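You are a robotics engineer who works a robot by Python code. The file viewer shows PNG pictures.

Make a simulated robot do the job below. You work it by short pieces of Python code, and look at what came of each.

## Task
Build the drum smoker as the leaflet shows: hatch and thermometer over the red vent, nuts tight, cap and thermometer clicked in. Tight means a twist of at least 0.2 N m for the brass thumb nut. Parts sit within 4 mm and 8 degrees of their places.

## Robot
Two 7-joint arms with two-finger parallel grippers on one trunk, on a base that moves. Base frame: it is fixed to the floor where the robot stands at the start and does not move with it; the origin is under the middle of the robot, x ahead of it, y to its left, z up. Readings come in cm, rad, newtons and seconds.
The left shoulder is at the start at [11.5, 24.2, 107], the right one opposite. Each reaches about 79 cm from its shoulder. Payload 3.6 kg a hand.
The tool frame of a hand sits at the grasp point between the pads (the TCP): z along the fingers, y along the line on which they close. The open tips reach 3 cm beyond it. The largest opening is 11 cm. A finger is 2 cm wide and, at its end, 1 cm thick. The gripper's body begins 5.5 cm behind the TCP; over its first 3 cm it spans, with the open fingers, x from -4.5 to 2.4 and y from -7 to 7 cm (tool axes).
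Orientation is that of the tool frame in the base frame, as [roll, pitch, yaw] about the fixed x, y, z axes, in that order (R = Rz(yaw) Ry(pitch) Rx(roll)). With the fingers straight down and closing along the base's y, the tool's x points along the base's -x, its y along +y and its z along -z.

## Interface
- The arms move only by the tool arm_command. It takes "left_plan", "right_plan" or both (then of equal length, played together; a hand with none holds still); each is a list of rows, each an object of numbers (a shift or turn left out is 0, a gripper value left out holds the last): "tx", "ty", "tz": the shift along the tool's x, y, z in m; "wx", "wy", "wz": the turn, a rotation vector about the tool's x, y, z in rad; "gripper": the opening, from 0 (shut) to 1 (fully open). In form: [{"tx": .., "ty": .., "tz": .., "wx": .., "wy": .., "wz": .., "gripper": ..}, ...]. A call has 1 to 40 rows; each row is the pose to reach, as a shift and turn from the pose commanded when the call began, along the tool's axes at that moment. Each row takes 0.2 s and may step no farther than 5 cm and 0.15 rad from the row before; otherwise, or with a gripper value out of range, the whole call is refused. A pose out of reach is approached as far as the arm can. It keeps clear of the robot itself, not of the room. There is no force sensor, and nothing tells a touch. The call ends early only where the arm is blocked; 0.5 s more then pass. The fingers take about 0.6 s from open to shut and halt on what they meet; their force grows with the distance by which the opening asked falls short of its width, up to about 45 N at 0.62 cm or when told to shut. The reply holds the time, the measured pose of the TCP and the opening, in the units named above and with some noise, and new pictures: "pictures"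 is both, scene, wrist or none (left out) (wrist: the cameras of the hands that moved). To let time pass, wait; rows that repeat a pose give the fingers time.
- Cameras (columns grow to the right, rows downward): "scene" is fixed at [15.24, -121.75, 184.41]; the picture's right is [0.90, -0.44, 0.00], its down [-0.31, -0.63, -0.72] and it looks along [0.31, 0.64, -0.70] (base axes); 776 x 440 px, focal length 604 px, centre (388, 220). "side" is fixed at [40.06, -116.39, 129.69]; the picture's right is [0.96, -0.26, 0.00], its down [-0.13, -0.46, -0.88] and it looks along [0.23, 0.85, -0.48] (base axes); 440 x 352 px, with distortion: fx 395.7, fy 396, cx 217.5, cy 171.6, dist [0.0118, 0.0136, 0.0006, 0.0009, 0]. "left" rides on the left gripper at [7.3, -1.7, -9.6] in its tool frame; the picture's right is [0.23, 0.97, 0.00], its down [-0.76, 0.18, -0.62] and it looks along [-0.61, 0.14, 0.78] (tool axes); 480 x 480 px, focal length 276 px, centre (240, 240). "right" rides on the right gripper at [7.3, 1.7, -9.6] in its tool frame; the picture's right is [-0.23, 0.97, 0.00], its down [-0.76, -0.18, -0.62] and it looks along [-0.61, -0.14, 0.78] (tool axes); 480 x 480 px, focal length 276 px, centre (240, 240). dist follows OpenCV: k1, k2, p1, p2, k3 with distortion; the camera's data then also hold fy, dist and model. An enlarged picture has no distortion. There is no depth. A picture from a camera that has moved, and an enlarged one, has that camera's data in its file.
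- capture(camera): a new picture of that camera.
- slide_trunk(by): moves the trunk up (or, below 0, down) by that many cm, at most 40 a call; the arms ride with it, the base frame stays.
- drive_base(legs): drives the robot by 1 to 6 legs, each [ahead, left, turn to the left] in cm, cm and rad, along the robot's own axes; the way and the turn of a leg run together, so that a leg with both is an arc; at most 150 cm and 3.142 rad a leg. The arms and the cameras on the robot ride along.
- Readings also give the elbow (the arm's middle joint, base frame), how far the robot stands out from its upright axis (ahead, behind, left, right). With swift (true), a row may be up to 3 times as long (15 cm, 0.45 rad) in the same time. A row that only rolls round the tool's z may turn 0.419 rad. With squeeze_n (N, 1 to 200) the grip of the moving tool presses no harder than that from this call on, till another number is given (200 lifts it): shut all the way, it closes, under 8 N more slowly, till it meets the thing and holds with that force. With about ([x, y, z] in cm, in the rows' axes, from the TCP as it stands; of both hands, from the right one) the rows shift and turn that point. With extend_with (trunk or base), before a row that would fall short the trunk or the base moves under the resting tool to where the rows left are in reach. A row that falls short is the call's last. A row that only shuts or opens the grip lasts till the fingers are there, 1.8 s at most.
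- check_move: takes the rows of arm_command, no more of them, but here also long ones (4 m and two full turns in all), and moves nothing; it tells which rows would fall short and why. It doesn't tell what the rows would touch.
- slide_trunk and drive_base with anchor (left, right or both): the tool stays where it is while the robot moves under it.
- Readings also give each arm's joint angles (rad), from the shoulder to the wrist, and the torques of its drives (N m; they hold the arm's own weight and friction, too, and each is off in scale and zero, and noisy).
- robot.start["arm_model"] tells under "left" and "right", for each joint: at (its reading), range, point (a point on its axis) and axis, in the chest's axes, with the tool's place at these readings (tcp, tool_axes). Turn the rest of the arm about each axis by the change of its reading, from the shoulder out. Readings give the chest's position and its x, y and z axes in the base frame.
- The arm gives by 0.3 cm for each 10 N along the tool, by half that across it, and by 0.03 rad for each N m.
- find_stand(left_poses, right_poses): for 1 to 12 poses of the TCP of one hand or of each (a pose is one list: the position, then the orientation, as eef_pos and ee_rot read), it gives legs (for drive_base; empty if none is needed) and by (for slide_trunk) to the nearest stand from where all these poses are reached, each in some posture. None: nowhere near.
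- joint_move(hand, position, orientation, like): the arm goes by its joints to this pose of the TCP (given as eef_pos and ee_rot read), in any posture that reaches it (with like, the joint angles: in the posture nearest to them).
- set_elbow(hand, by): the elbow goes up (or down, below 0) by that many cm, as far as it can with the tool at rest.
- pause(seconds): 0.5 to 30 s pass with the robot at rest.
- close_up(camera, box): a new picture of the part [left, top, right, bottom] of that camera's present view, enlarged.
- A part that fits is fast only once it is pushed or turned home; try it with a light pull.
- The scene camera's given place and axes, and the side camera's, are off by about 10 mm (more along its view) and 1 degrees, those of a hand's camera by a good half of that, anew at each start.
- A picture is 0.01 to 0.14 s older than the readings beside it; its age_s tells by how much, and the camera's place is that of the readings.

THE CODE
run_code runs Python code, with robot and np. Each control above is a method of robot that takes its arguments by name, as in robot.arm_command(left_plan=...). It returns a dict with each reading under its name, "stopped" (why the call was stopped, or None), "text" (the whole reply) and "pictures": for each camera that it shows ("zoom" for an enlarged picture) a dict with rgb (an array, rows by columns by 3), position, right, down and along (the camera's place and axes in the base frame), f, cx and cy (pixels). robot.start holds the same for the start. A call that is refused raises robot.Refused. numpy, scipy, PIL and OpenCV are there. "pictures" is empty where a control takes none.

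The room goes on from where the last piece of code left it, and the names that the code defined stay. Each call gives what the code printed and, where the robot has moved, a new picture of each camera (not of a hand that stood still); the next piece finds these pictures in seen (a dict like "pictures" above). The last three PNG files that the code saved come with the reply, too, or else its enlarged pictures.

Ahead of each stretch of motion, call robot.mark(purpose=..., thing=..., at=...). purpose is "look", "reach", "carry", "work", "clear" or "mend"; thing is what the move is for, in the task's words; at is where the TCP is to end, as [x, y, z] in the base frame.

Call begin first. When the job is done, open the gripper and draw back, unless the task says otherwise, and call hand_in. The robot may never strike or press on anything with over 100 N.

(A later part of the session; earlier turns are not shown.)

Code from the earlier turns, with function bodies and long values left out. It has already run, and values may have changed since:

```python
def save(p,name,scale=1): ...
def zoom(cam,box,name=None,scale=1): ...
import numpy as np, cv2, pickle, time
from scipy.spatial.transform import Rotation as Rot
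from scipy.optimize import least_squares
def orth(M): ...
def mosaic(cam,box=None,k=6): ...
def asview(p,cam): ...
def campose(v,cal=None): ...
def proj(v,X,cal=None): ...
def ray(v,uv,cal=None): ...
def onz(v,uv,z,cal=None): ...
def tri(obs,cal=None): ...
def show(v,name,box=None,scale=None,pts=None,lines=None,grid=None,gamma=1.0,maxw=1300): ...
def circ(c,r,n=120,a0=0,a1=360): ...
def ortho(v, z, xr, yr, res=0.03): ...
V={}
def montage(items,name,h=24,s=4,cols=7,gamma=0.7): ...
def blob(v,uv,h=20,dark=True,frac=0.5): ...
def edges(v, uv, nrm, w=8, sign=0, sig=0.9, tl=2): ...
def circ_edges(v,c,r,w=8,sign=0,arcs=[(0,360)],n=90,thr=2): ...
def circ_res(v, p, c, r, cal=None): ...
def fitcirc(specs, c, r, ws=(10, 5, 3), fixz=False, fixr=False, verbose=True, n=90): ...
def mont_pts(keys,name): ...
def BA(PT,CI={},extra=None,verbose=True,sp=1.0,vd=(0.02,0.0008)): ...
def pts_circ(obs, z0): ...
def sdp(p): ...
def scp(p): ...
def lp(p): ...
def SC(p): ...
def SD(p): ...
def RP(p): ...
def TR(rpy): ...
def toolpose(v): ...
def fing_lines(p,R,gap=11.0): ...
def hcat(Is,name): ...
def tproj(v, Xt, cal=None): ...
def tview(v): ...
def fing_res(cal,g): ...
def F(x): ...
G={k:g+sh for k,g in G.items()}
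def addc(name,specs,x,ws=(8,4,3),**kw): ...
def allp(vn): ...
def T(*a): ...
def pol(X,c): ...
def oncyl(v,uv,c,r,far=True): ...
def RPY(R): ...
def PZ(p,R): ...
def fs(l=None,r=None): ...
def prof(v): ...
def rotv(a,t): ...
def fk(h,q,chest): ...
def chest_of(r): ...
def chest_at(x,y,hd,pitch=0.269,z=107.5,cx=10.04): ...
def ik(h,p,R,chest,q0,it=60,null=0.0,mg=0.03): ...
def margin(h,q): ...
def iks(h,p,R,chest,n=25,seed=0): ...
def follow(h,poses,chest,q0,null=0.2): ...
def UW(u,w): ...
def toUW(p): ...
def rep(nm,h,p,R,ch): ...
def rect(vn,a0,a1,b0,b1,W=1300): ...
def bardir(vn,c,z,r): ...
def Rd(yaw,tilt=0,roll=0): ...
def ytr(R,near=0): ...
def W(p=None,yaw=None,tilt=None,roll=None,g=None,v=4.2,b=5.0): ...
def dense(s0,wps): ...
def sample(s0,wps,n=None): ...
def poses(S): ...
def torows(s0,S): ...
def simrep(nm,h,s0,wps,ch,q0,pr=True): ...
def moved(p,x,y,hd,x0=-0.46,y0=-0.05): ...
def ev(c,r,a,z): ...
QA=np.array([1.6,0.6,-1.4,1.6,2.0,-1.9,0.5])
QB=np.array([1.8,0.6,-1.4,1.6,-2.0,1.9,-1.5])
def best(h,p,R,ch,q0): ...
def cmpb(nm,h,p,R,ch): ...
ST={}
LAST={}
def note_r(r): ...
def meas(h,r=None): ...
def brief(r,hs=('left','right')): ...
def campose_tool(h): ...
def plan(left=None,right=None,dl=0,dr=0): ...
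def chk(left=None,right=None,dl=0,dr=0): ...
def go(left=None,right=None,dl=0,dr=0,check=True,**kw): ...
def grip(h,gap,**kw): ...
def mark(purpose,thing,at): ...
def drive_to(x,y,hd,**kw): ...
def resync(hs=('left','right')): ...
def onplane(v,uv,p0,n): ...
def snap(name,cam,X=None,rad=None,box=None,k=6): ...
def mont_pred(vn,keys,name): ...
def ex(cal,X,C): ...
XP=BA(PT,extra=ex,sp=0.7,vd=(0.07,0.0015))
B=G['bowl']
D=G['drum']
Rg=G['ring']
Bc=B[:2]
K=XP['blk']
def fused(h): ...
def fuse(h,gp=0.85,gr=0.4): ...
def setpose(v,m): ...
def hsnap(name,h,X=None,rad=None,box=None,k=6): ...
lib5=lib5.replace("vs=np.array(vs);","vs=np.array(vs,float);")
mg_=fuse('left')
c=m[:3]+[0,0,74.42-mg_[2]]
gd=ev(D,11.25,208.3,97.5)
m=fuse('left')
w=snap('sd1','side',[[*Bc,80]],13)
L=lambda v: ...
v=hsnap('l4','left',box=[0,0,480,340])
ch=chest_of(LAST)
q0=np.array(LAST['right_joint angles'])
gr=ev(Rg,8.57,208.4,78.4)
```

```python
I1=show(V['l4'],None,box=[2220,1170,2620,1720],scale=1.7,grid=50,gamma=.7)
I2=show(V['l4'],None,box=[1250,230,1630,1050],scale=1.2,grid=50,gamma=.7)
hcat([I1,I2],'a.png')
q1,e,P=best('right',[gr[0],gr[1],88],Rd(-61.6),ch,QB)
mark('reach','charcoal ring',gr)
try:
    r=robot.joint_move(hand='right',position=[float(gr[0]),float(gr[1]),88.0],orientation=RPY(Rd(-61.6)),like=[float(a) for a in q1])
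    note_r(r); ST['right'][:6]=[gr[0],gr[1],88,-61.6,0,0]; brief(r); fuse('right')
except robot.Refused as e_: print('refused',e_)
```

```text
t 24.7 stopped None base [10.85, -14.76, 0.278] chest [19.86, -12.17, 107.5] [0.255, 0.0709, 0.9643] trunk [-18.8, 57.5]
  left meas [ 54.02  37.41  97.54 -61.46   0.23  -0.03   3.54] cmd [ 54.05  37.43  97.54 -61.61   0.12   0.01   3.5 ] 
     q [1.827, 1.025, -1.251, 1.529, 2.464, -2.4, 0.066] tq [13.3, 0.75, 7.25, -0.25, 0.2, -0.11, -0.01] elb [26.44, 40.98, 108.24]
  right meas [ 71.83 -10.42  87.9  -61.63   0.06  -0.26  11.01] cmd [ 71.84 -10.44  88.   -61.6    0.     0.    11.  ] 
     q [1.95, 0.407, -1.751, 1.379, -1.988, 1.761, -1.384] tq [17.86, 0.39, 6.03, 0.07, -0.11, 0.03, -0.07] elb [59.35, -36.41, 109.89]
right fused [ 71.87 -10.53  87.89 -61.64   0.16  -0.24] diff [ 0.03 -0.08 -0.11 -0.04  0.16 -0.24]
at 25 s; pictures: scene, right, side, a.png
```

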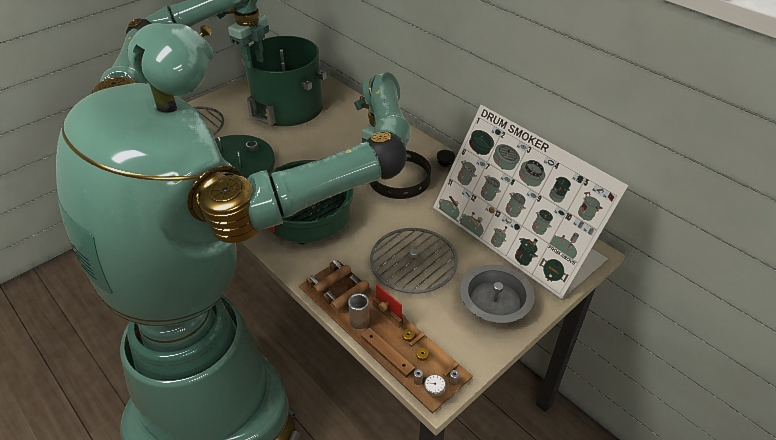

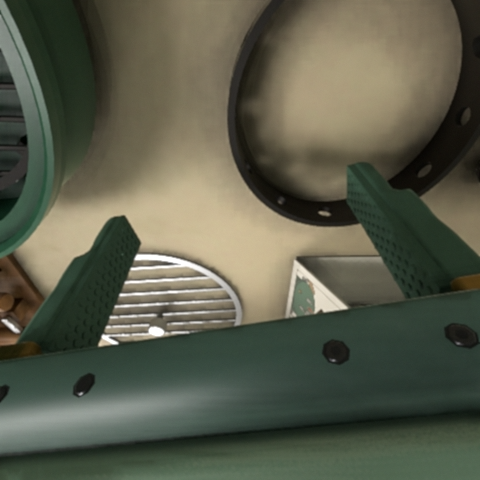

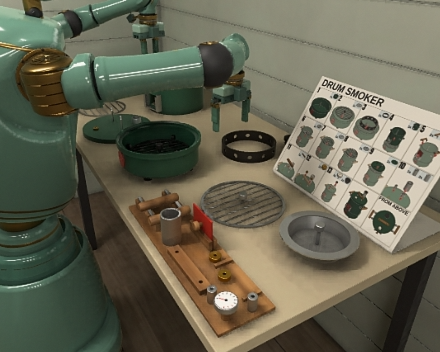

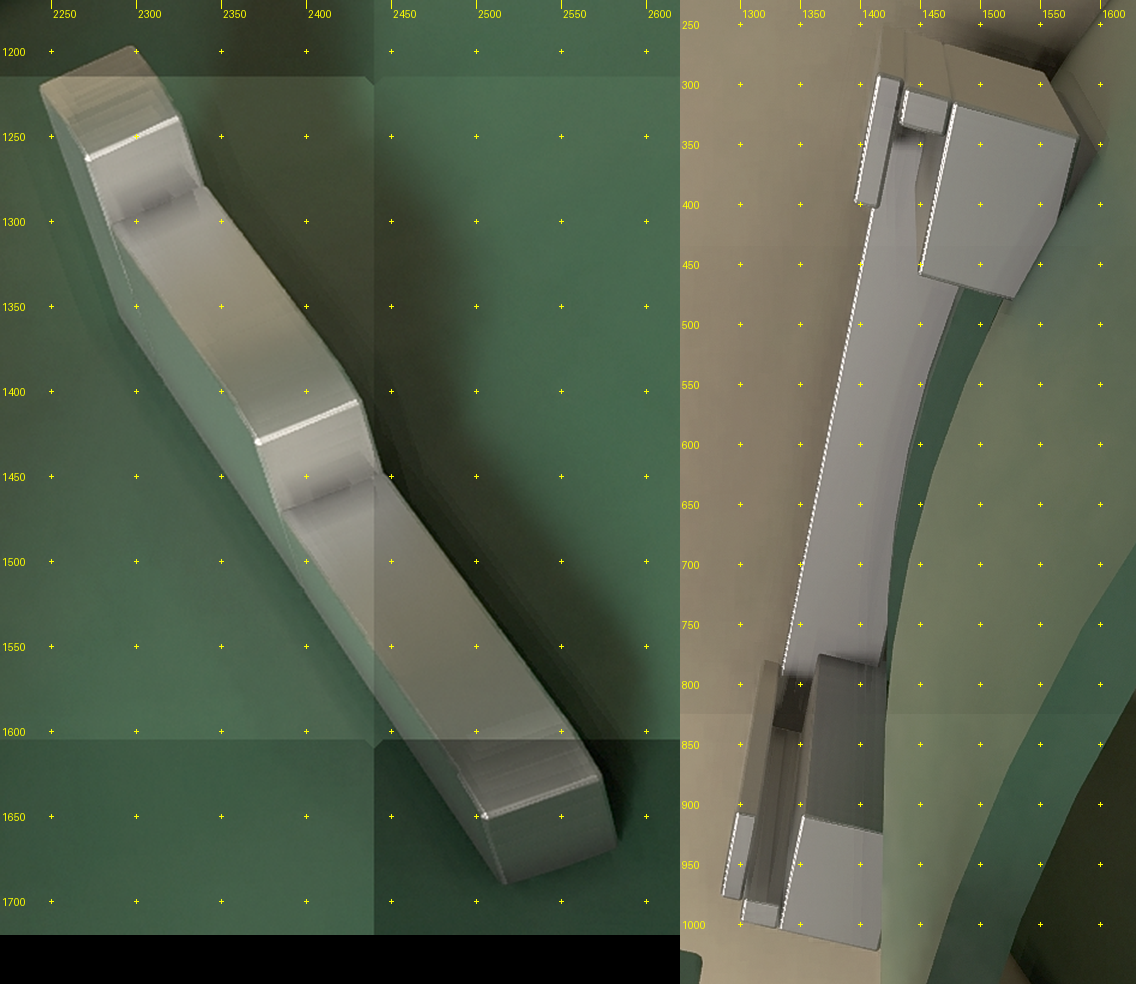

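```python
v=hsnap('r2','right',box=[0,0,480,330])
x,O=fitcirc([(v,[(120,190)],1),(v,[(-110,-40)],1)],Rg[:3],Rg[3],ws=(12,5,3),fixz=True)
x2,O=fitcirc([(v,[(120,240)],0)],Rg[:3],8.33,ws=(10,5,3),fixz=True)
show(v,'a.png',lines=[proj(v,circ(Rg[:3],Rg[3])),proj(v,circ(Rg[:3],8.33)),proj(v,circ([Rg[0],Rg[1],74.05],8.33)),proj(v,circ(B[:3],B[3])),proj(v,circ(G['g2'][:3],10.8))],gamma=.6,grid=200)
show(V['l4'],'b.png',box=[1480,1020,1800,1560],grid=50,gamma=.6)
```

```text
circle [79.295 -6.371 77.535  8.763] [(10, 0.16), (13, 0.09)]
circle [79.306 -6.374 77.535  8.277] [(22, 0.19)]
at 25 s; pictures: a.png, b.png
```

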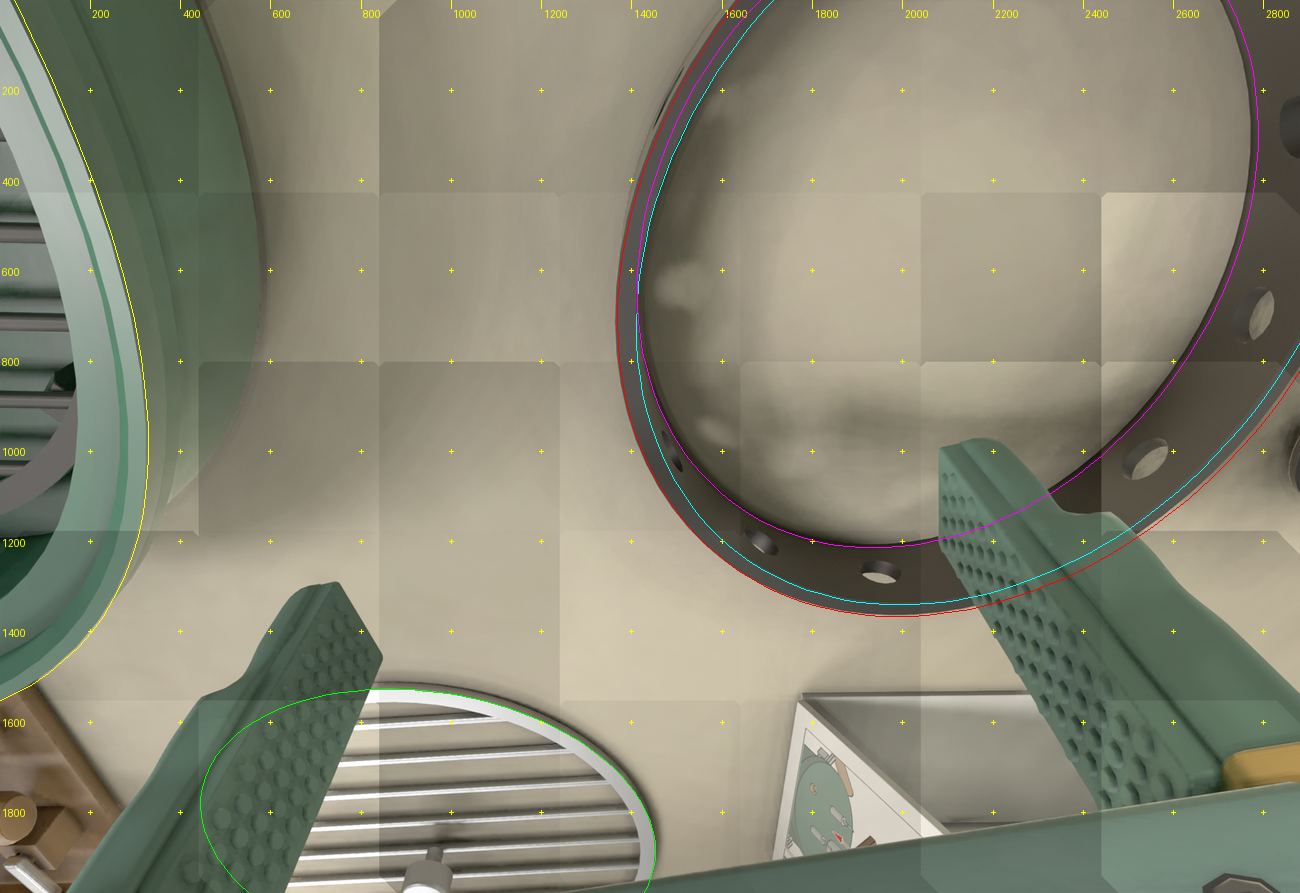

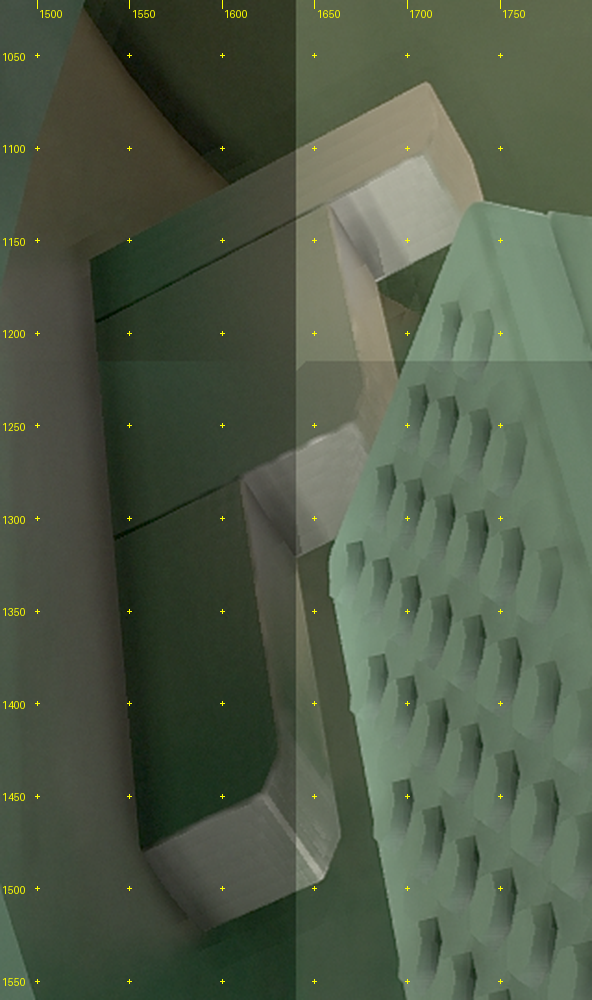

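```python
a=np.radians(253.3); er=np.array([np.cos(a),np.sin(a),0]); et=np.array([-np.sin(a),np.cos(a),0]); D3=np.array([D[0],D[1],0])
for hw in (.4,.5):
    X=onplane(V['l4'],[(1556,1480),(1622,1448),(1630,1425),(1610,1278),(1672,1248),(1657,1131),(1708,1103),(1712,1064),(1528,1160),(1532,1194),(1542,1311)],D3-hw*et,et); print(hw,np.round(np.c_[(X-D3)@er,X[:,2]].T,2))
Rc_=np.array([79.33,-6.37]); gr=ev(Rc_,8.5,208.4,78.45)
r=go(right=[W([gr[0],gr[1],82],g=3.0,yaw=-61.6,tilt=0,roll=0,v=2),W(gr,g=2.5,v=2)])
r=grip('right',0); mg_=fuse('right')
pr_=ev(B,8.5,208.4,78.45+4.37)
mark('carry','charcoal ring',pr_)
r=go(right=[W([gr[0],gr[1],91.5],v=3,b=3),W([pr_[0],pr_[1],91.5],b=2.5,v=3.5),W(pr_+[0,0,2.2],v=2)])
m=fuse('right')
v=hsnap('r3','right',box=[0,0,480,330],k=3); w=snap('sd2','side',[[*Bc,82]],13)
c=m[:3]+np.r_[Rc_,77.535]-mg_[:3]
L=lambda v:[proj(v,circ(c,8.77)),proj(v,circ(c-[0,0,3.48],8.28)),proj(v,circ(B[:3],B[3]))]
show(v,'a.png',lines=L(v),gamma=.6,grid=100); show(w,'b.png',lines=L(w),gamma=.6,grid=100); print(c)
```

```text
0.4 [[11.03 10.    9.84  9.81  8.75  8.6   7.65  7.41 11.03 11.01 11.01]
 [88.93 88.89 88.5  84.9  84.92 81.44 81.39 80.23 80.19 81.37 84.89]]
0.5 [[10.98  9.96  9.8   9.78  8.72  8.58  7.63  7.39 10.98 10.96 10.97]
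 [89.06 89.02 88.63 85.06 85.08 81.62 81.58 80.42 80.38 81.56 85.05]]
7 rows
t 27.1 stopped None base [10.85, -14.76, 0.278] chest [19.86, -12.18, 107.5] [0.255, 0.0708, 0.9643] trunk [-18.8, 57.5]
  right meas [ 71.89 -10.4   78.53 -61.74   0.17   0.32   2.49] cmd [ 71.85 -10.41  78.45 -61.6    0.     0.     2.5 ] 
     q [1.772, 0.384, -1.778, 1.332, -2.051, 1.583, -1.309] tq [17.59, 0.44, 5.89, 0.94, -0.07, -0.01, -0.08] elb [59.42, -35.56, 104.67]
  !! right joints allow a turn about the tool's z of [4.712, -1.745]
t 27.7 stopped None base [10.85, -14.76, 0.278] chest [19.87, -12.17, 107.5] [0.2551, 0.0709, 0.9643] trunk [-18.8, 57.5]
  right meas [ 71.86 -10.31  78.55 -61.63   0.06   0.15   0.52] cmd [ 71.85 -10.41  78.45 -61.6    0.     0.     0.  ] 
     q [1.77, 0.382, -1.778, 1.325, -2.049, 1.585, -1.314] tq [17.49, -0.53, 5.42, 0.97, -0.06, 0.09, -0.09] elb [59.5, -35.5, 104.55]
  !! right joints allow a turn about the tool's z of [4.712, -1.745]
right fused [ 71.81 -10.32  78.5  -61.68   0.06   0.07] diff [-0.04  0.09  0.05 -0.08  0.06  0.07]
18 rows
t 31.8 stopped None base [10.85, -14.76, 0.278] chest [19.87, -12.19, 107.58] [0.2559, 0.0711, 0.9641] trunk [-18.8, 57.5]
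  right meas [ 43.   -13.52  85.   -61.68   0.06  -0.26   0.53] cmd [ 42.92 -13.55  85.02 -61.63   0.02   0.03   0.  ] 
     q [1.848, 0.433, -1.703, 2.445, -2.218, 1.787, -0.335] tq [12.06, 0.14, 5.26, 1.4, -0.52, -0.19, -0.1] elb [59.7, -37.18, 107.01]
  !! right joints allow a turn about the tool's z of [3.84, -0.698]
right fused [ 42.98 -13.55  84.99 -61.68   0.07  -0.24] diff [ 0.07 -0.01 -0.03 -0.05  0.05 -0.27]
[50.499 -9.604 84.025]
at 32 s; pictures: scene, right, side, a.png, b.png
```

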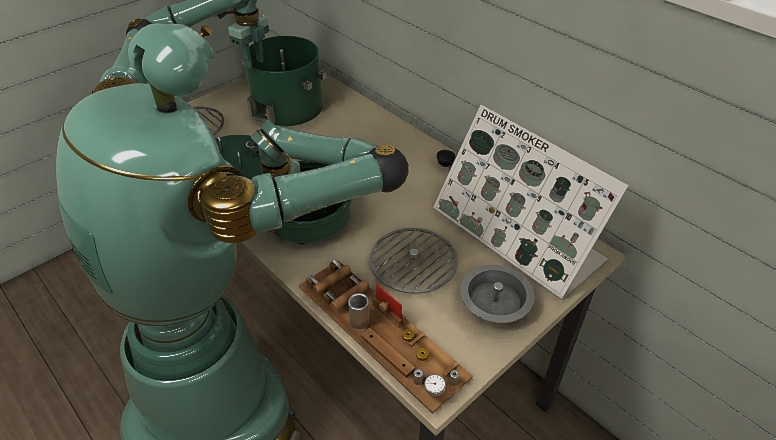

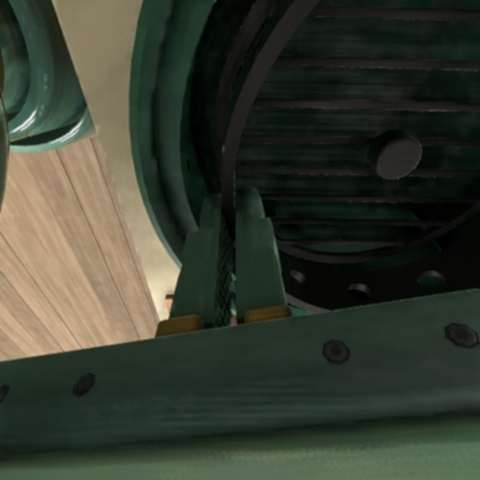

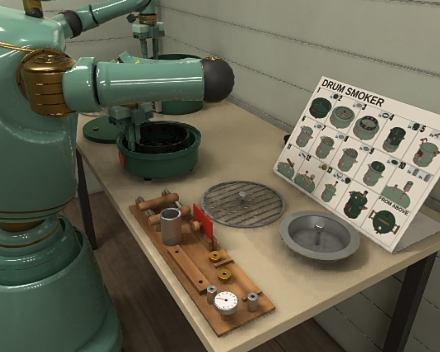

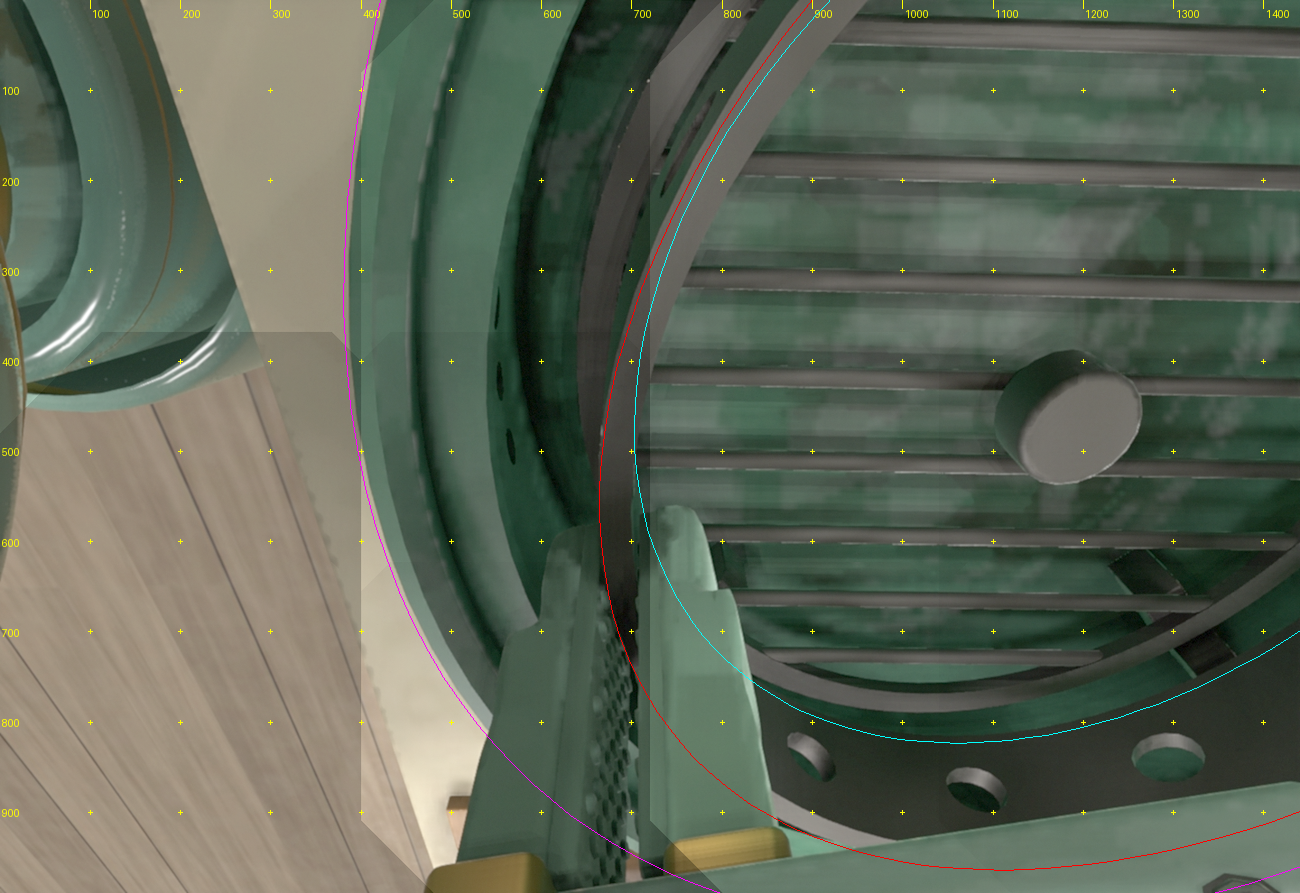

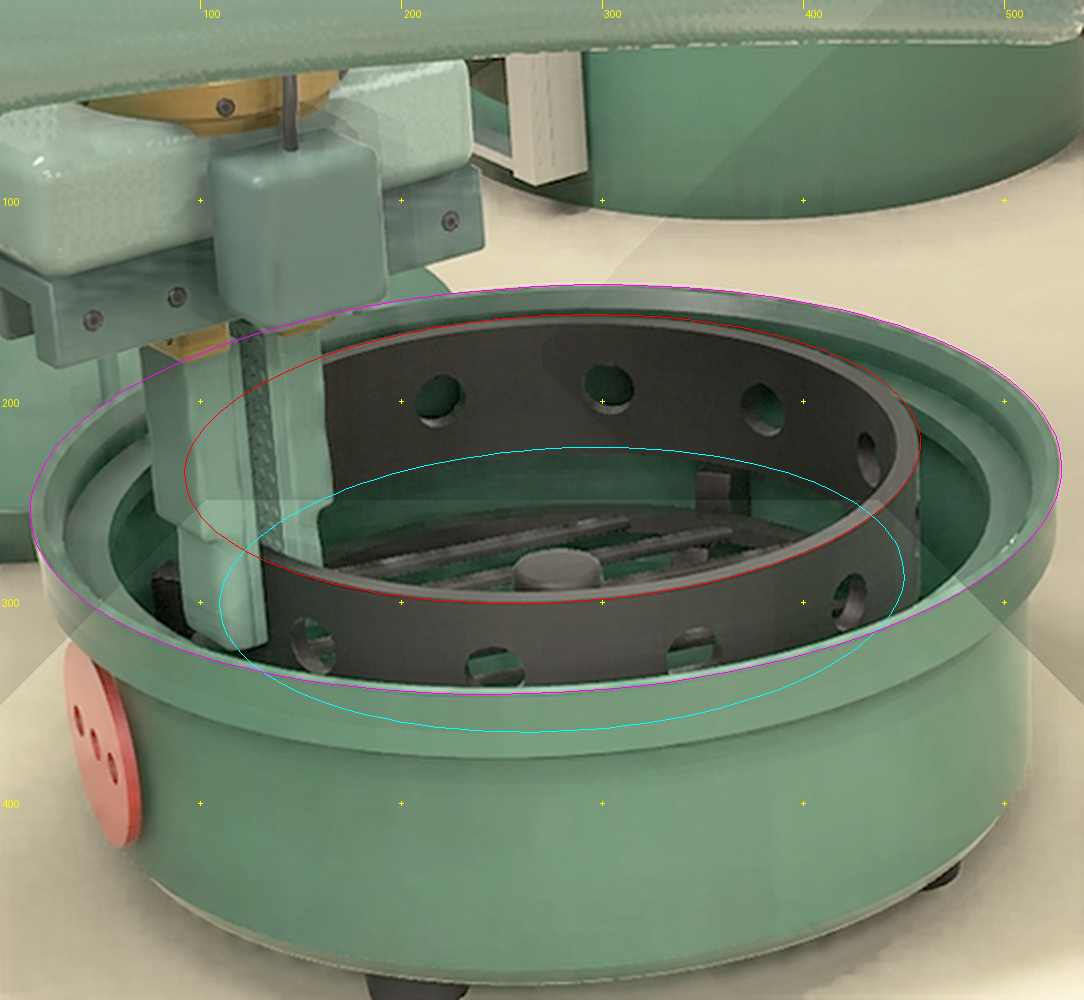

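```python
p=np.array([42.98-.09,-13.55+.08,82.82])
r=go(right=[W(p,yaw=-61.6,tilt=0,roll=0.1,v=1.2)]); print(fused('right'))
mark('clear','charcoal ring',[58,-38,96])
r=grip('right',1.3)
gd=ev(D,11.23,208.3,90.0)
r=go(right=[W([p[0],p[1],90],v=3,b=3),W([52,-27,96],yaw=-40,b=8),W([58,-38,96],yaw=-15,g=4.0,roll=0)],left=[W(gd,yaw=-61.7,tilt=0,roll=0,v=2)],dl=6)
fuse('left'); fuse('right')
w=snap('sd3','side',[[*Bc,81]],13); v=snap('sc3','scene',[[*Bc,81]],13)
x,O=fitcirc([(w,[(10,150)],0)],[*Bc,81.9],8.78,ws=(4,3),fixz=True,fixr=True)
L=lambda v:[proj(v,circ([*Bc,81.9],8.78)),proj(v,circ(B[:3],B[3])),proj(v,circ([*Bc,80.84],1.1))]
show(v,'a.png',lines=L(v),gamma=.6); show(w,'b.png',lines=L(w),gamma=.6)
```

```text
3 rows
t 32.6 stopped None base [10.85, -14.76, 0.278] chest [19.85, -12.2, 107.59] [0.2557, 0.071, 0.9642] trunk [-18.8, 57.5]
  right meas [ 42.74 -13.49  83.03 -61.57  -0.06   0.44   0.53] cmd [ 42.89 -13.47  82.82 -61.6    0.     0.1    0.  ] 
     q [1.813, 0.421, -1.761, 2.44, -2.293, 1.761, -0.309] tq [11.49, 0.12, 5.02, 1.78, -0.41, -0.33, -0.09] elb [59.68, -36.67, 105.66]
  !! right joints allow a turn about the tool's z of [3.84, -0.698]
[ 42.712 -13.543  82.952 -61.655   0.011   0.499]
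t 33.4 stopped None base [10.85, -14.76, 0.278] chest [19.85, -12.2, 107.59] [0.2557, 0.0711, 0.9641] trunk [-18.8, 57.5]
  right meas [ 42.85 -13.53  82.79 -61.57  -0.17   0.32   1.3 ] cmd [ 42.89 -13.47  82.82 -61.6    0.     0.1    1.3 ] 
     q [1.812, 0.424, -1.763, 2.436, -2.293, 1.758, -0.312] tq [12.0, 0.31, 4.84, 1.96, -0.11, -0.01, -0.08] elb [59.18, -36.91, 105.27]
  !! right joints allow a turn about the tool's z of [3.84, -0.698]
14 rows
t 36.8 stopped None base [10.85, -14.76, 0.278] chest [19.85, -12.22, 107.59] [0.2557, 0.0709, 0.9641] trunk [-18.8, 57.5]
  left meas [ 53.93  37.51  89.96 -61.8   -0.06   0.03   3.54] cmd [ 54.05  37.48  90.   -61.7    0.     0.     3.5 ] 
     q [1.606, 1.045, -1.18, 1.578, 2.222, -2.189, -0.08] tq [12.93, 2.26, 7.77, 0.2, 0.18, -0.1, -0.01] elb [25.76, 41.29, 103.8]
  right meas [ 58.04 -38.01  96.1  -15.16  -0.     0.32   3.97] cmd [ 58. -38.  96. -15.   0.   0.   4.] 
     q [2.316, 1.426, -1.78, 2.264, -2.086, 2.136, -2.498] tq [8.19, -4.68, 5.38, -0.2, 0.03, 0.08, -0.07] elb [42.8, -62.36, 110.06]
  !! left joints allow a turn about the tool's z of [3.316, -3.316]
  !! right joints allow a turn about the tool's z of [5.585, -0.524]
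left fused [ 53.95  37.53  89.9  -61.78   0.01   0.05] diff [-0.1   0.05 -0.1  -0.08  0.01  0.05]
right fused [ 57.96 -38.08  96.04 -15.13   0.01   0.31] diff [-0.04 -0.08  0.04 -0.13  0.01  0.31]
circle [50.591 -9.864 81.9    8.78 ] [(11, 1.18)]
at 37 s; pictures: scene, right, left, side, a.png, b.png
```

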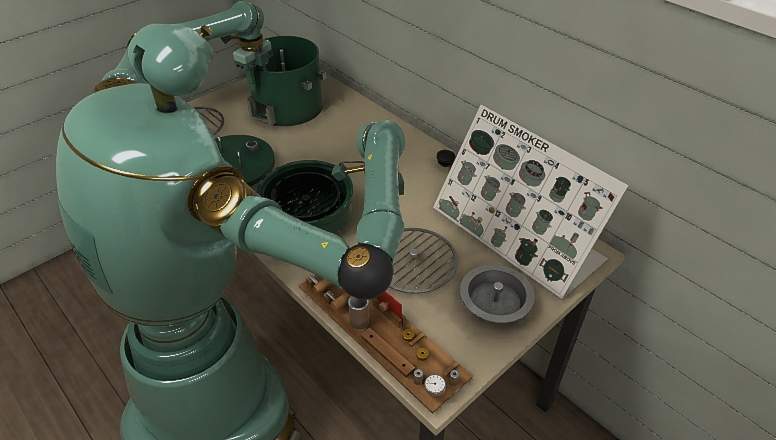

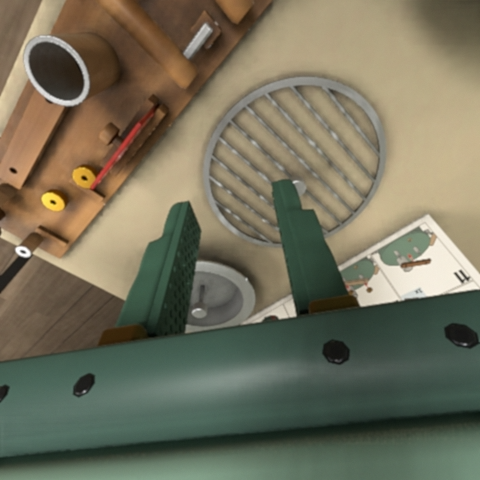

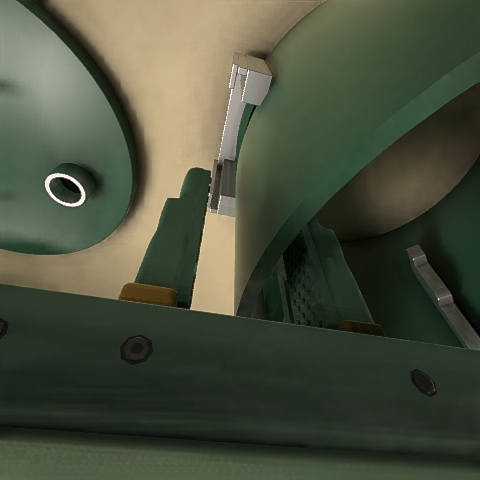

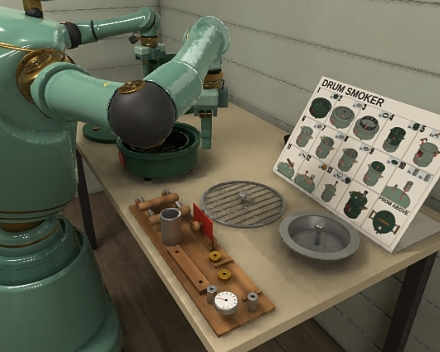

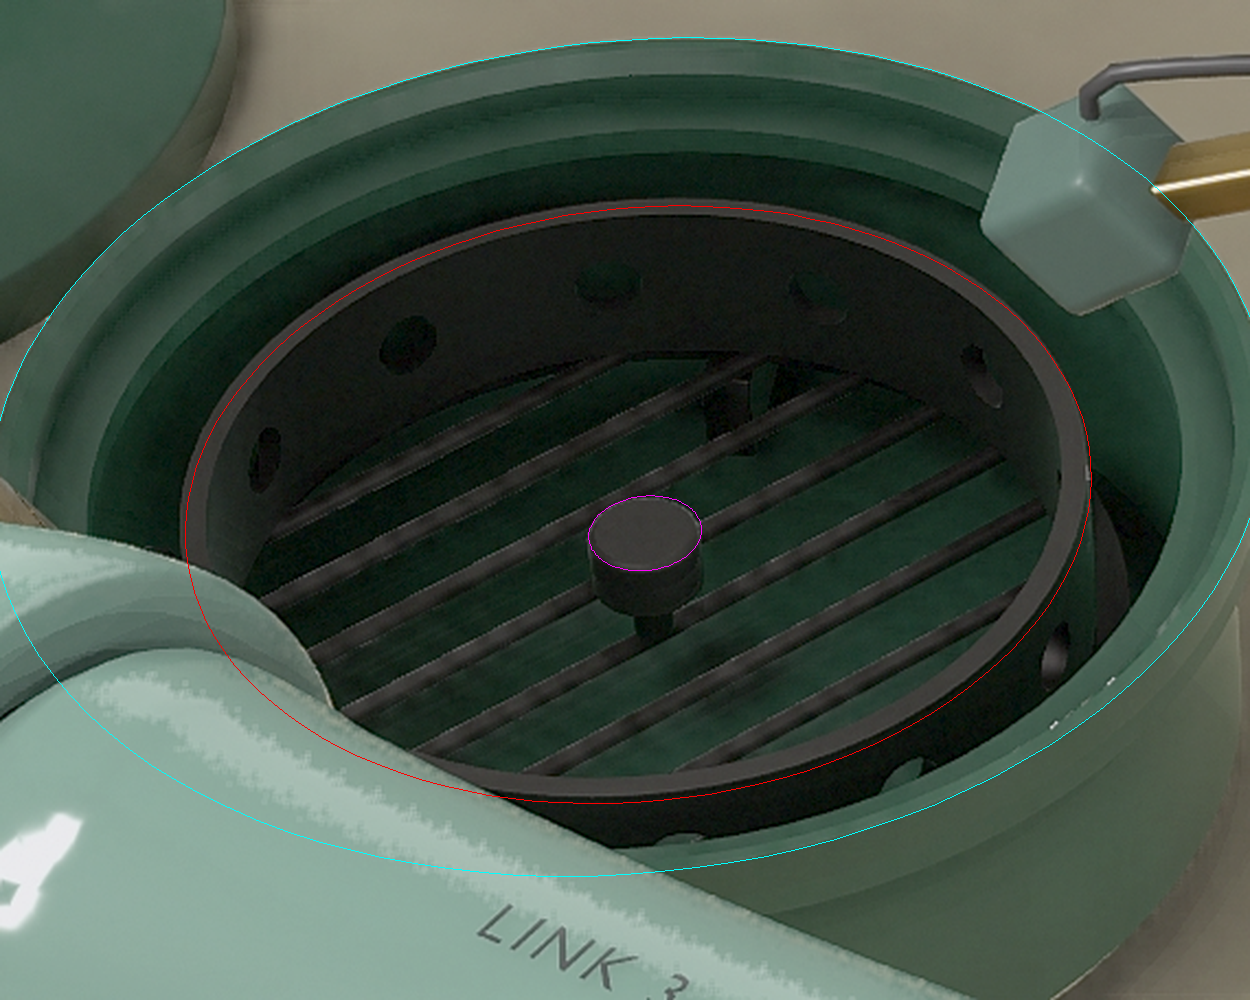

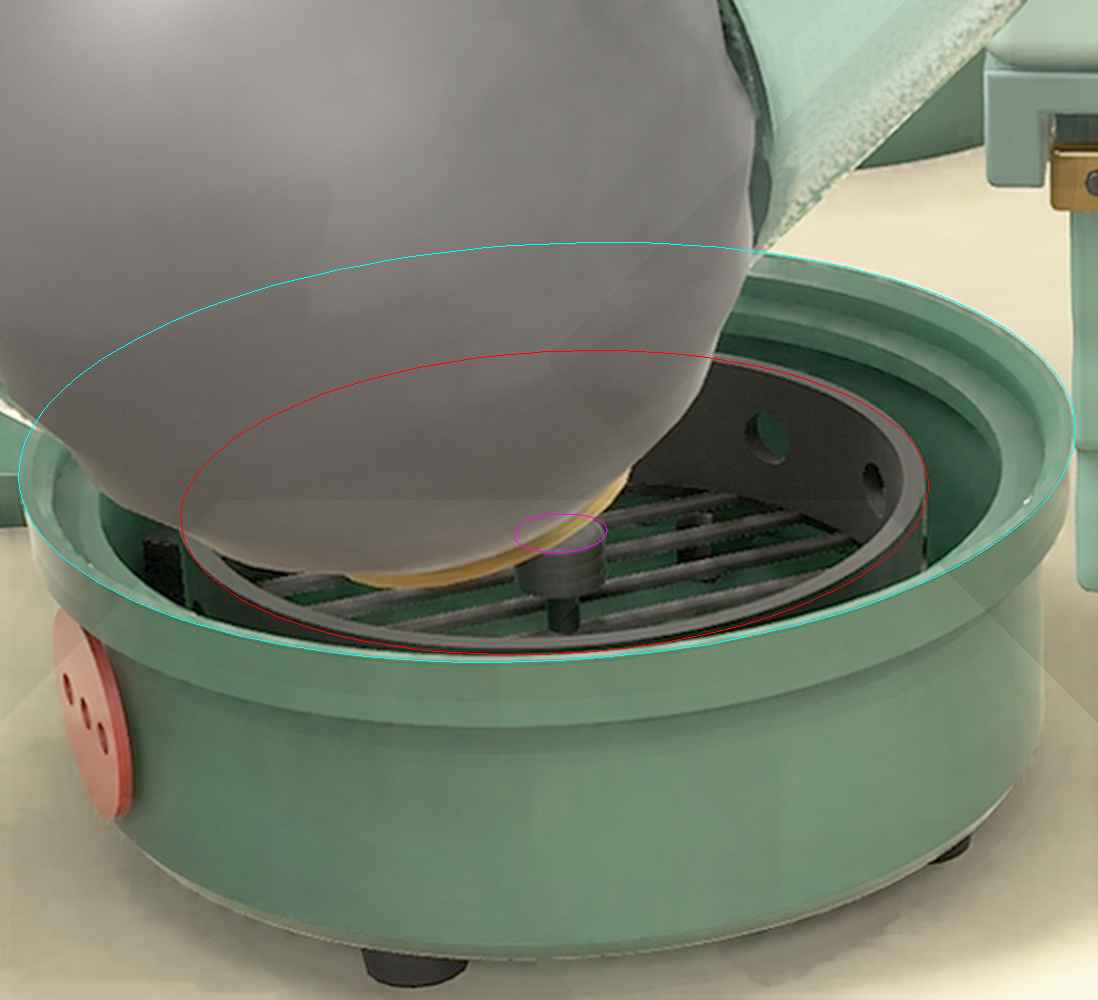

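```python
x,O=fitcirc([(V['sd3'],[(-40,30),(200,300)],0),(V['sc3'],[(-20,150)],0)],[*Bc,82.08],8.78,ws=(3,2),fixr=True)
tq0=np.array(LAST['left_joint torques'])
r=grip('left',0); mg_=fuse('left')
pd=ev(B,11.23,193.65,102.3)
mark('carry','drum',[pd[0],pd[1],98])
r=go(left=[W([gd[0],gd[1],102.3],v=2.2,b=3),W(pd,yaw=-76.35,v=3.2)])
m=fused('left'); print(m)
v=hsnap('l5','left',box=[0,0,480,340]); w=snap('sd4','side',[[*Bc,84],[*Bc,105]],14); u=snap('sc4','scene',[[*Bc,84],[*Bc,105]],14)
Rg_=Rd(*mg_[3:6]); Rm=Rd(*m[3:6])
def carry(X): return (np.array(X)-mg_[:3])@Rg_@Rm.T+m[:3]
L=lambda v:[proj(v,carry(circ(D[:3],11.48))),proj(v,carry(circ([D[0],D[1],74.05],11.48))),proj(v,circ(B[:3],B[3]))]
show(v,'a.png',lines=L(v),gamma=.6,grid=200); show(w,'b.png',lines=L(w),gamma=.6,grid=100); show(u,'c.png',lines=L(u),gamma=.6,grid=100)
```

```text
circle [50.374 -9.307 81.971  8.78 ] [(43, 0.28), (43, 0.16)]
t 37.6 stopped None base [10.85, -14.76, 0.278] chest [19.85, -12.21, 107.59] [0.2557, 0.071, 0.9641] trunk [-18.8, 57.5]
  left meas [ 53.86  37.44  89.84 -61.46   0.06   0.03   0.51] cmd [ 53.97  37.52  89.92 -61.73   0.01   0.02   0.  ] 
     q [1.609, 1.044, -1.183, 1.578, 2.225, -2.19, -0.072] tq [13.18, 1.91, 7.26, 0.15, 0.42, -0.42, -0.1] elb [25.43, 40.92, 104.1]
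  !! left joints allow a turn about the tool's z of [3.316, -3.316]
left fused [ 53.95  37.42  89.96 -61.44   0.04   0.01] diff [-0.01 -0.11  0.05  0.3   0.04 -0.01]
25 rows
t 43.5 stopped None base [10.85, -14.76, 0.278] chest [19.97, -12.17, 107.61] [0.2556, 0.0706, 0.9642] trunk [-18.8, 57.5]
  left meas [ 39.15 -12.01 102.15 -76.41  -0.    -0.38   0.52] cmd [ 39.48 -12.15 102.3  -76.35   0.02   0.01   0.  ] 
     q [2.279, 0.01, -1.382, 2.037, 2.642, -1.855, 1.045] tq [13.19, 4.49, 9.94, -4.3, -0.89, -0.92, -0.01] elb [42.93, 16.61, 120.86]
  !! left joints allow a turn about the tool's z of [4.538, -2.618]
[ 39.22  -12.045 102.197 -76.357   0.018  -0.358]
at 43 s; pictures: scene, left, side, a.png, b.png, c.png
```

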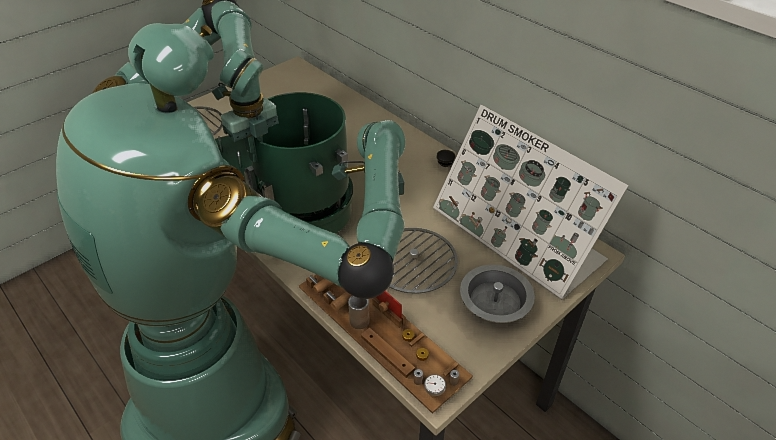

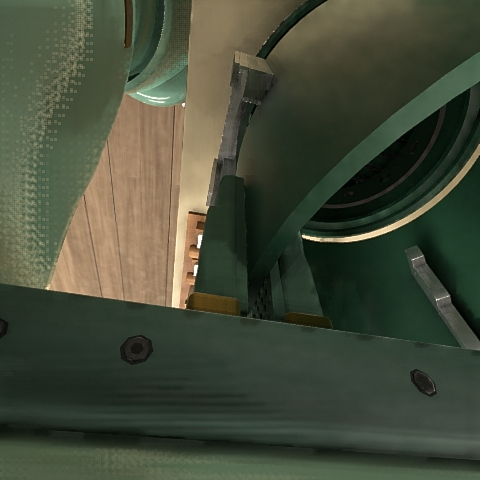

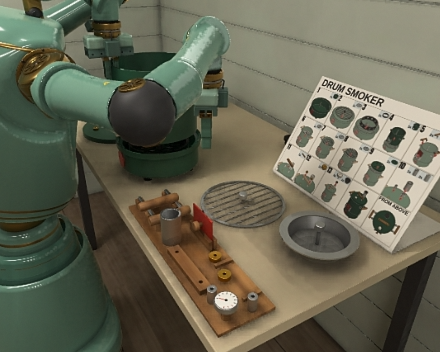

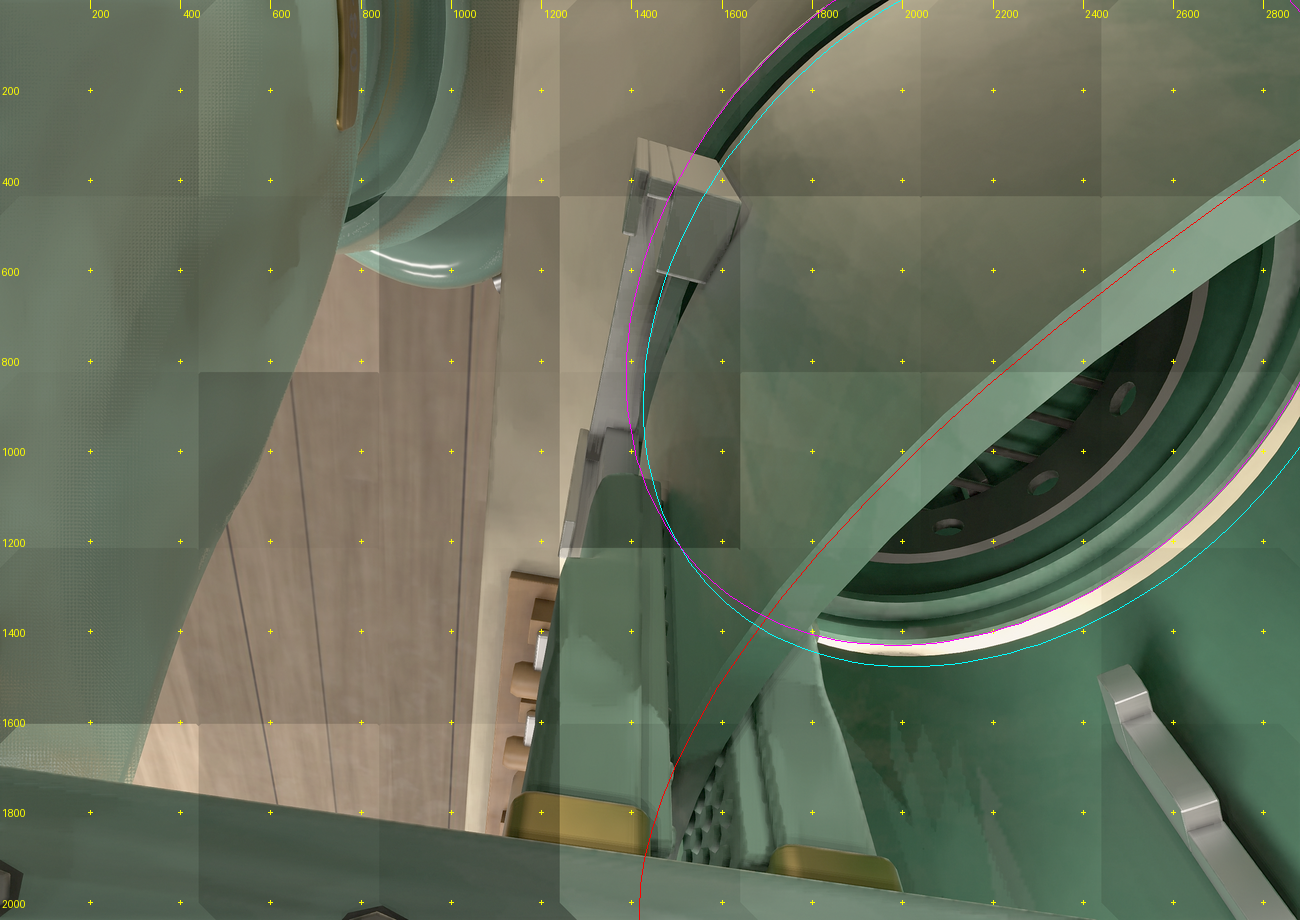

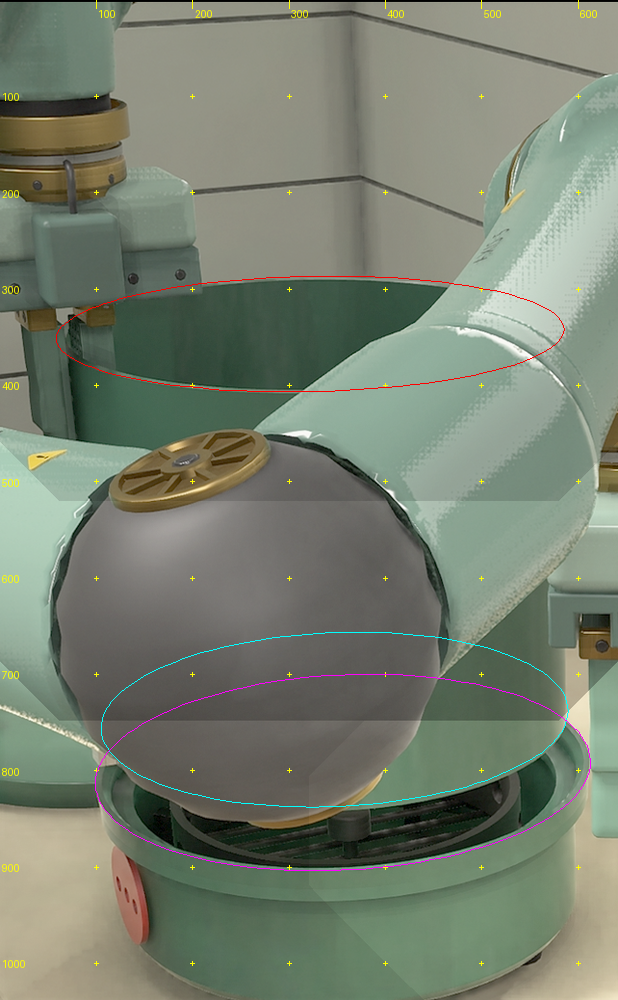

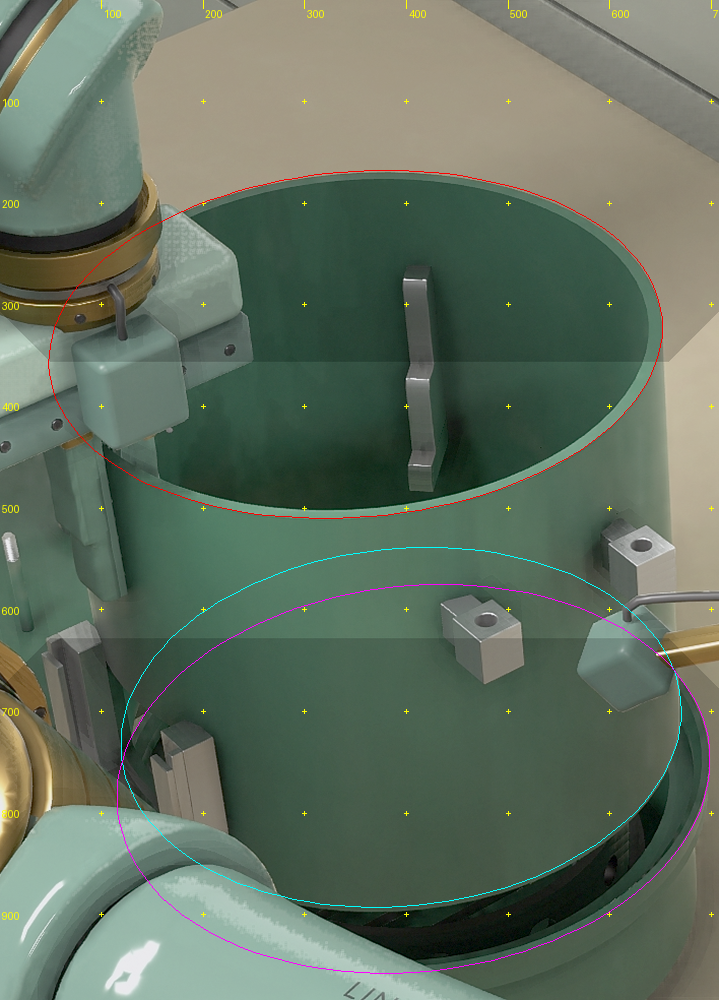

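```python
lib8=r'''
def xf(x,X):
    # x: position(3), yaw, tilt about x, tilt about y (deg)
    R=Rot.from_euler('zxy',[x[3],x[4],x[5]],degrees=True).as_matrix(); return np.asarray(X,float)@R.T+x[:3]
def curve_obs(v,x,Xl,Tl,w,sign=0,thr=2):
    uv=proj(v,xf(x,Xl)); t=proj(v,xf(x,Xl+0.01*Tl))-uv; t/=np.linalg.norm(t,axis=1)[:,None]; nrm=np.stack([t[:,1],-t[:,0]],1)
    p,m=edges(v,uv,nrm,w,sign); k=m>thr; return (v,Xl[k],p[k],nrm[k])
def arc(r,z,a0,a1,step=4,c=(0,0)):
    a=np.radians(np.arange(a0,a1,step)); return np.stack([c[0]+r*np.cos(a),c[1]+r*np.sin(a),0*a+z],1),np.stack([-np.sin(a),np.cos(a),0*a],1)
def seg(a,b,n=10):
    a=np.array(a,float);b=np.array(b,float); t=np.linspace(0,1,n)[:,None]; return a+(b-a)*t,np.tile((b-a)/np.linalg.norm(b-a),(n,1))
def rigidfit(x0,curves,pts=[],ws=(10,5,3),pri=(1,1,1,3,2,2),verbose=True):
    x=np.array(x0,float); x0=x.copy()
    for w in ws:
        O=[curve_obs(c[0],x,*c[1],w,*(c[2:])) for c in curves]
        def F(y):
            r=[((proj(v,xf(y,X))-p)*n).sum(1) for v,X,p,n in O if len(X)]
            r+=[2*(proj(v,xf(y,X))-uv) for v,X,uv in pts]; r.append((y-x0)/pri); return np.concatenate(r)
        s=least_squares(F,x,loss='cauchy',f_scale=max(1,w/4)); x=s.x
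    if verbose: print('fit',x,[(len(X),round(float(np.median(np.abs(((proj(v,xf(x,X))-p)*n).sum(1)))),1)) for v,X,p,n in O if len(X)],[np.round(proj(v,xf(x,X))-uv,1) for v,X,uv in pts])
    return x
'''
open('lib8.py','w').write(lib8); exec(lib8)
HD=92.917-74.05
sk=[np.array([-3.49,-12.87,88.92-74.05]),np.array([3.49,-12.87,88.92-74.05])]
print(pol(XP['sock1'],D),pol(XP['sock2'],D))
c0=carry([D[0],D[1],74.05]); x0=np.r_[c0,13.5,0,0]; print(x0)
u=V['sc4'];w=V['sd4'];v=V['l5']
s1=blob(u,(477.5,610.5),h=14); s2=blob(u,(630.5,536.5),h=14); print(s1,s2)
xd=rigidfit(x0,[(u,arc(11.48,HD,-40,95)),(u,arc(10.98,HD,190,290)),(w,arc(11.48,HD,45,120)),(u,arc(11.48,0,215,300)),(w,arc(11.48,0,262,310)),(v,arc(10.98,0,-110,-40)),(v,arc(11.48,0,125,150))],[(u,sk[0],s1),(u,sk[1],s2)],ws=(8,4,3))
xb,O=fitcirc([(v,[(-95,-25),(135,160)],0)],B[:3],B[3],ws=(6,3),fixz=True,fixr=True)
xb,O=fitcirc([(w,[(150,330)],0),(u,[(220,340)],0)],B[:3],B[3],ws=(3,2),fixz=True,fixr=True)
```

```text
[ 13.328 -76.751  88.918] [ 13.344 -46.416  88.922]
[50.152 -9.425 86.214 13.5    0.     0.   ]
[478.578 611.157] [631.386 537.022]
fit [50.144 -9.448 86.079 12.888 -0.329  0.523] [(34, 1.0), (24, 0.4), (15, 0.2), (17, 2.0), (12, 2.1), (16, 0.4)] [array([-0.1, -1.4]), array([-0.1, -0.2])]
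circle [50.377 -9.512 83.441 12.309] [(17, 0.65)]
circle [50.391 -9.475 83.441 12.309] [(19, 0.33), (24, 0.06)]
at 43 s; pictures: none, as the robot has not moved
```

```python
def corrected(h,x,xt):
    # hand command that takes the held thing from pose x to pose xt
    R0=Rot.from_euler('zxy',x[3:6],degrees=True).as_matrix(); R1=Rot.from_euler('zxy',xt[3:6],degrees=True).as_matrix(); dR=R1@R0.T
    p=dR@(ST[h][:3]-x[:3])+xt[:3]; a=ytr(dR@Rd(*ST[h][3:6]),ST[h][3]); return p,a
xd[3]=13.1
p1,a1=corrected('left',xd,np.r_[50.39,-9.50,84.2,13.6,0,0]); print(p1,a1)
r=go(left=[W(p1,*a1,v=1.2,b=0.5),W(p1-[0,0,2.3],v=0.8)])
m=fused('left'); print(m)
w=snap('sd5','side',[[*Bc,84],[*Bc,101]],14); u=snap('sc5','scene',[[*Bc,84],[*Bc,101]],14)
x0=np.r_[50.39,-9.5,82,13.6,0,0]
s1=blob(u,proj(u,xf(x0,sk[0])),h=14); s2=blob(u,proj(u,xf(x0,sk[1])),h=14)
xd=rigidfit(x0,[(u,arc(11.48,HD,-40,95)),(u,arc(10.98,HD,190,290)),(w,arc(11.48,HD,45,120))],[(u,sk[0],s1),(u,sk[1],s2)],ws=(8,4,3))
L=lambda v:[proj(v,xf(xd,circ([0,0,HD],11.48))),proj(v,xf(xd,circ([0,0,1.4],11.48))),proj(v,circ(B[:3],B[3]))]
show(w,'b.png',lines=L(w),gamma=.6,grid=100); show(u,'c.png',lines=L(u),gamma=.6,grid=100,pts=[s1,s2])
```

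```text
[ 39.603 -12.392 100.307] [-75.851  -0.175   0.6  ]
6 rows
t 44.9 stopped None base [10.85, -14.76, 0.278] chest [19.95, -12.22, 107.64] [0.2543, 0.0704, 0.9646] trunk [-18.8, 57.5]
  left meas [ 39.29 -12.22  98.44 -76.35  -0.     0.32   0.52] cmd [ 39.6  -12.39  98.01 -75.85  -0.18   0.6    0.  ] 
     q [2.21, -0.012, -1.449, 2.082, 2.508, -1.799, 1.061] tq [10.98, 3.2, 5.79, -2.14, -0.74, -1.05, -0.05] elb [43.84, 16.42, 118.74]
  !! left joints allow a turn about the tool's z of [4.538, -0.698]
[ 39.362 -12.24   98.455 -76.331   0.039   0.343]
fit [50.77  -8.109 81.283 14.011  0.825  0.315] [(28, 0.3), (19, 0.5), (6, 1.6)] [array([7.2, 3.4]), array([2.4, 0.2])]
at 45 s; pictures: scene, left, side, b.png, c.png
```

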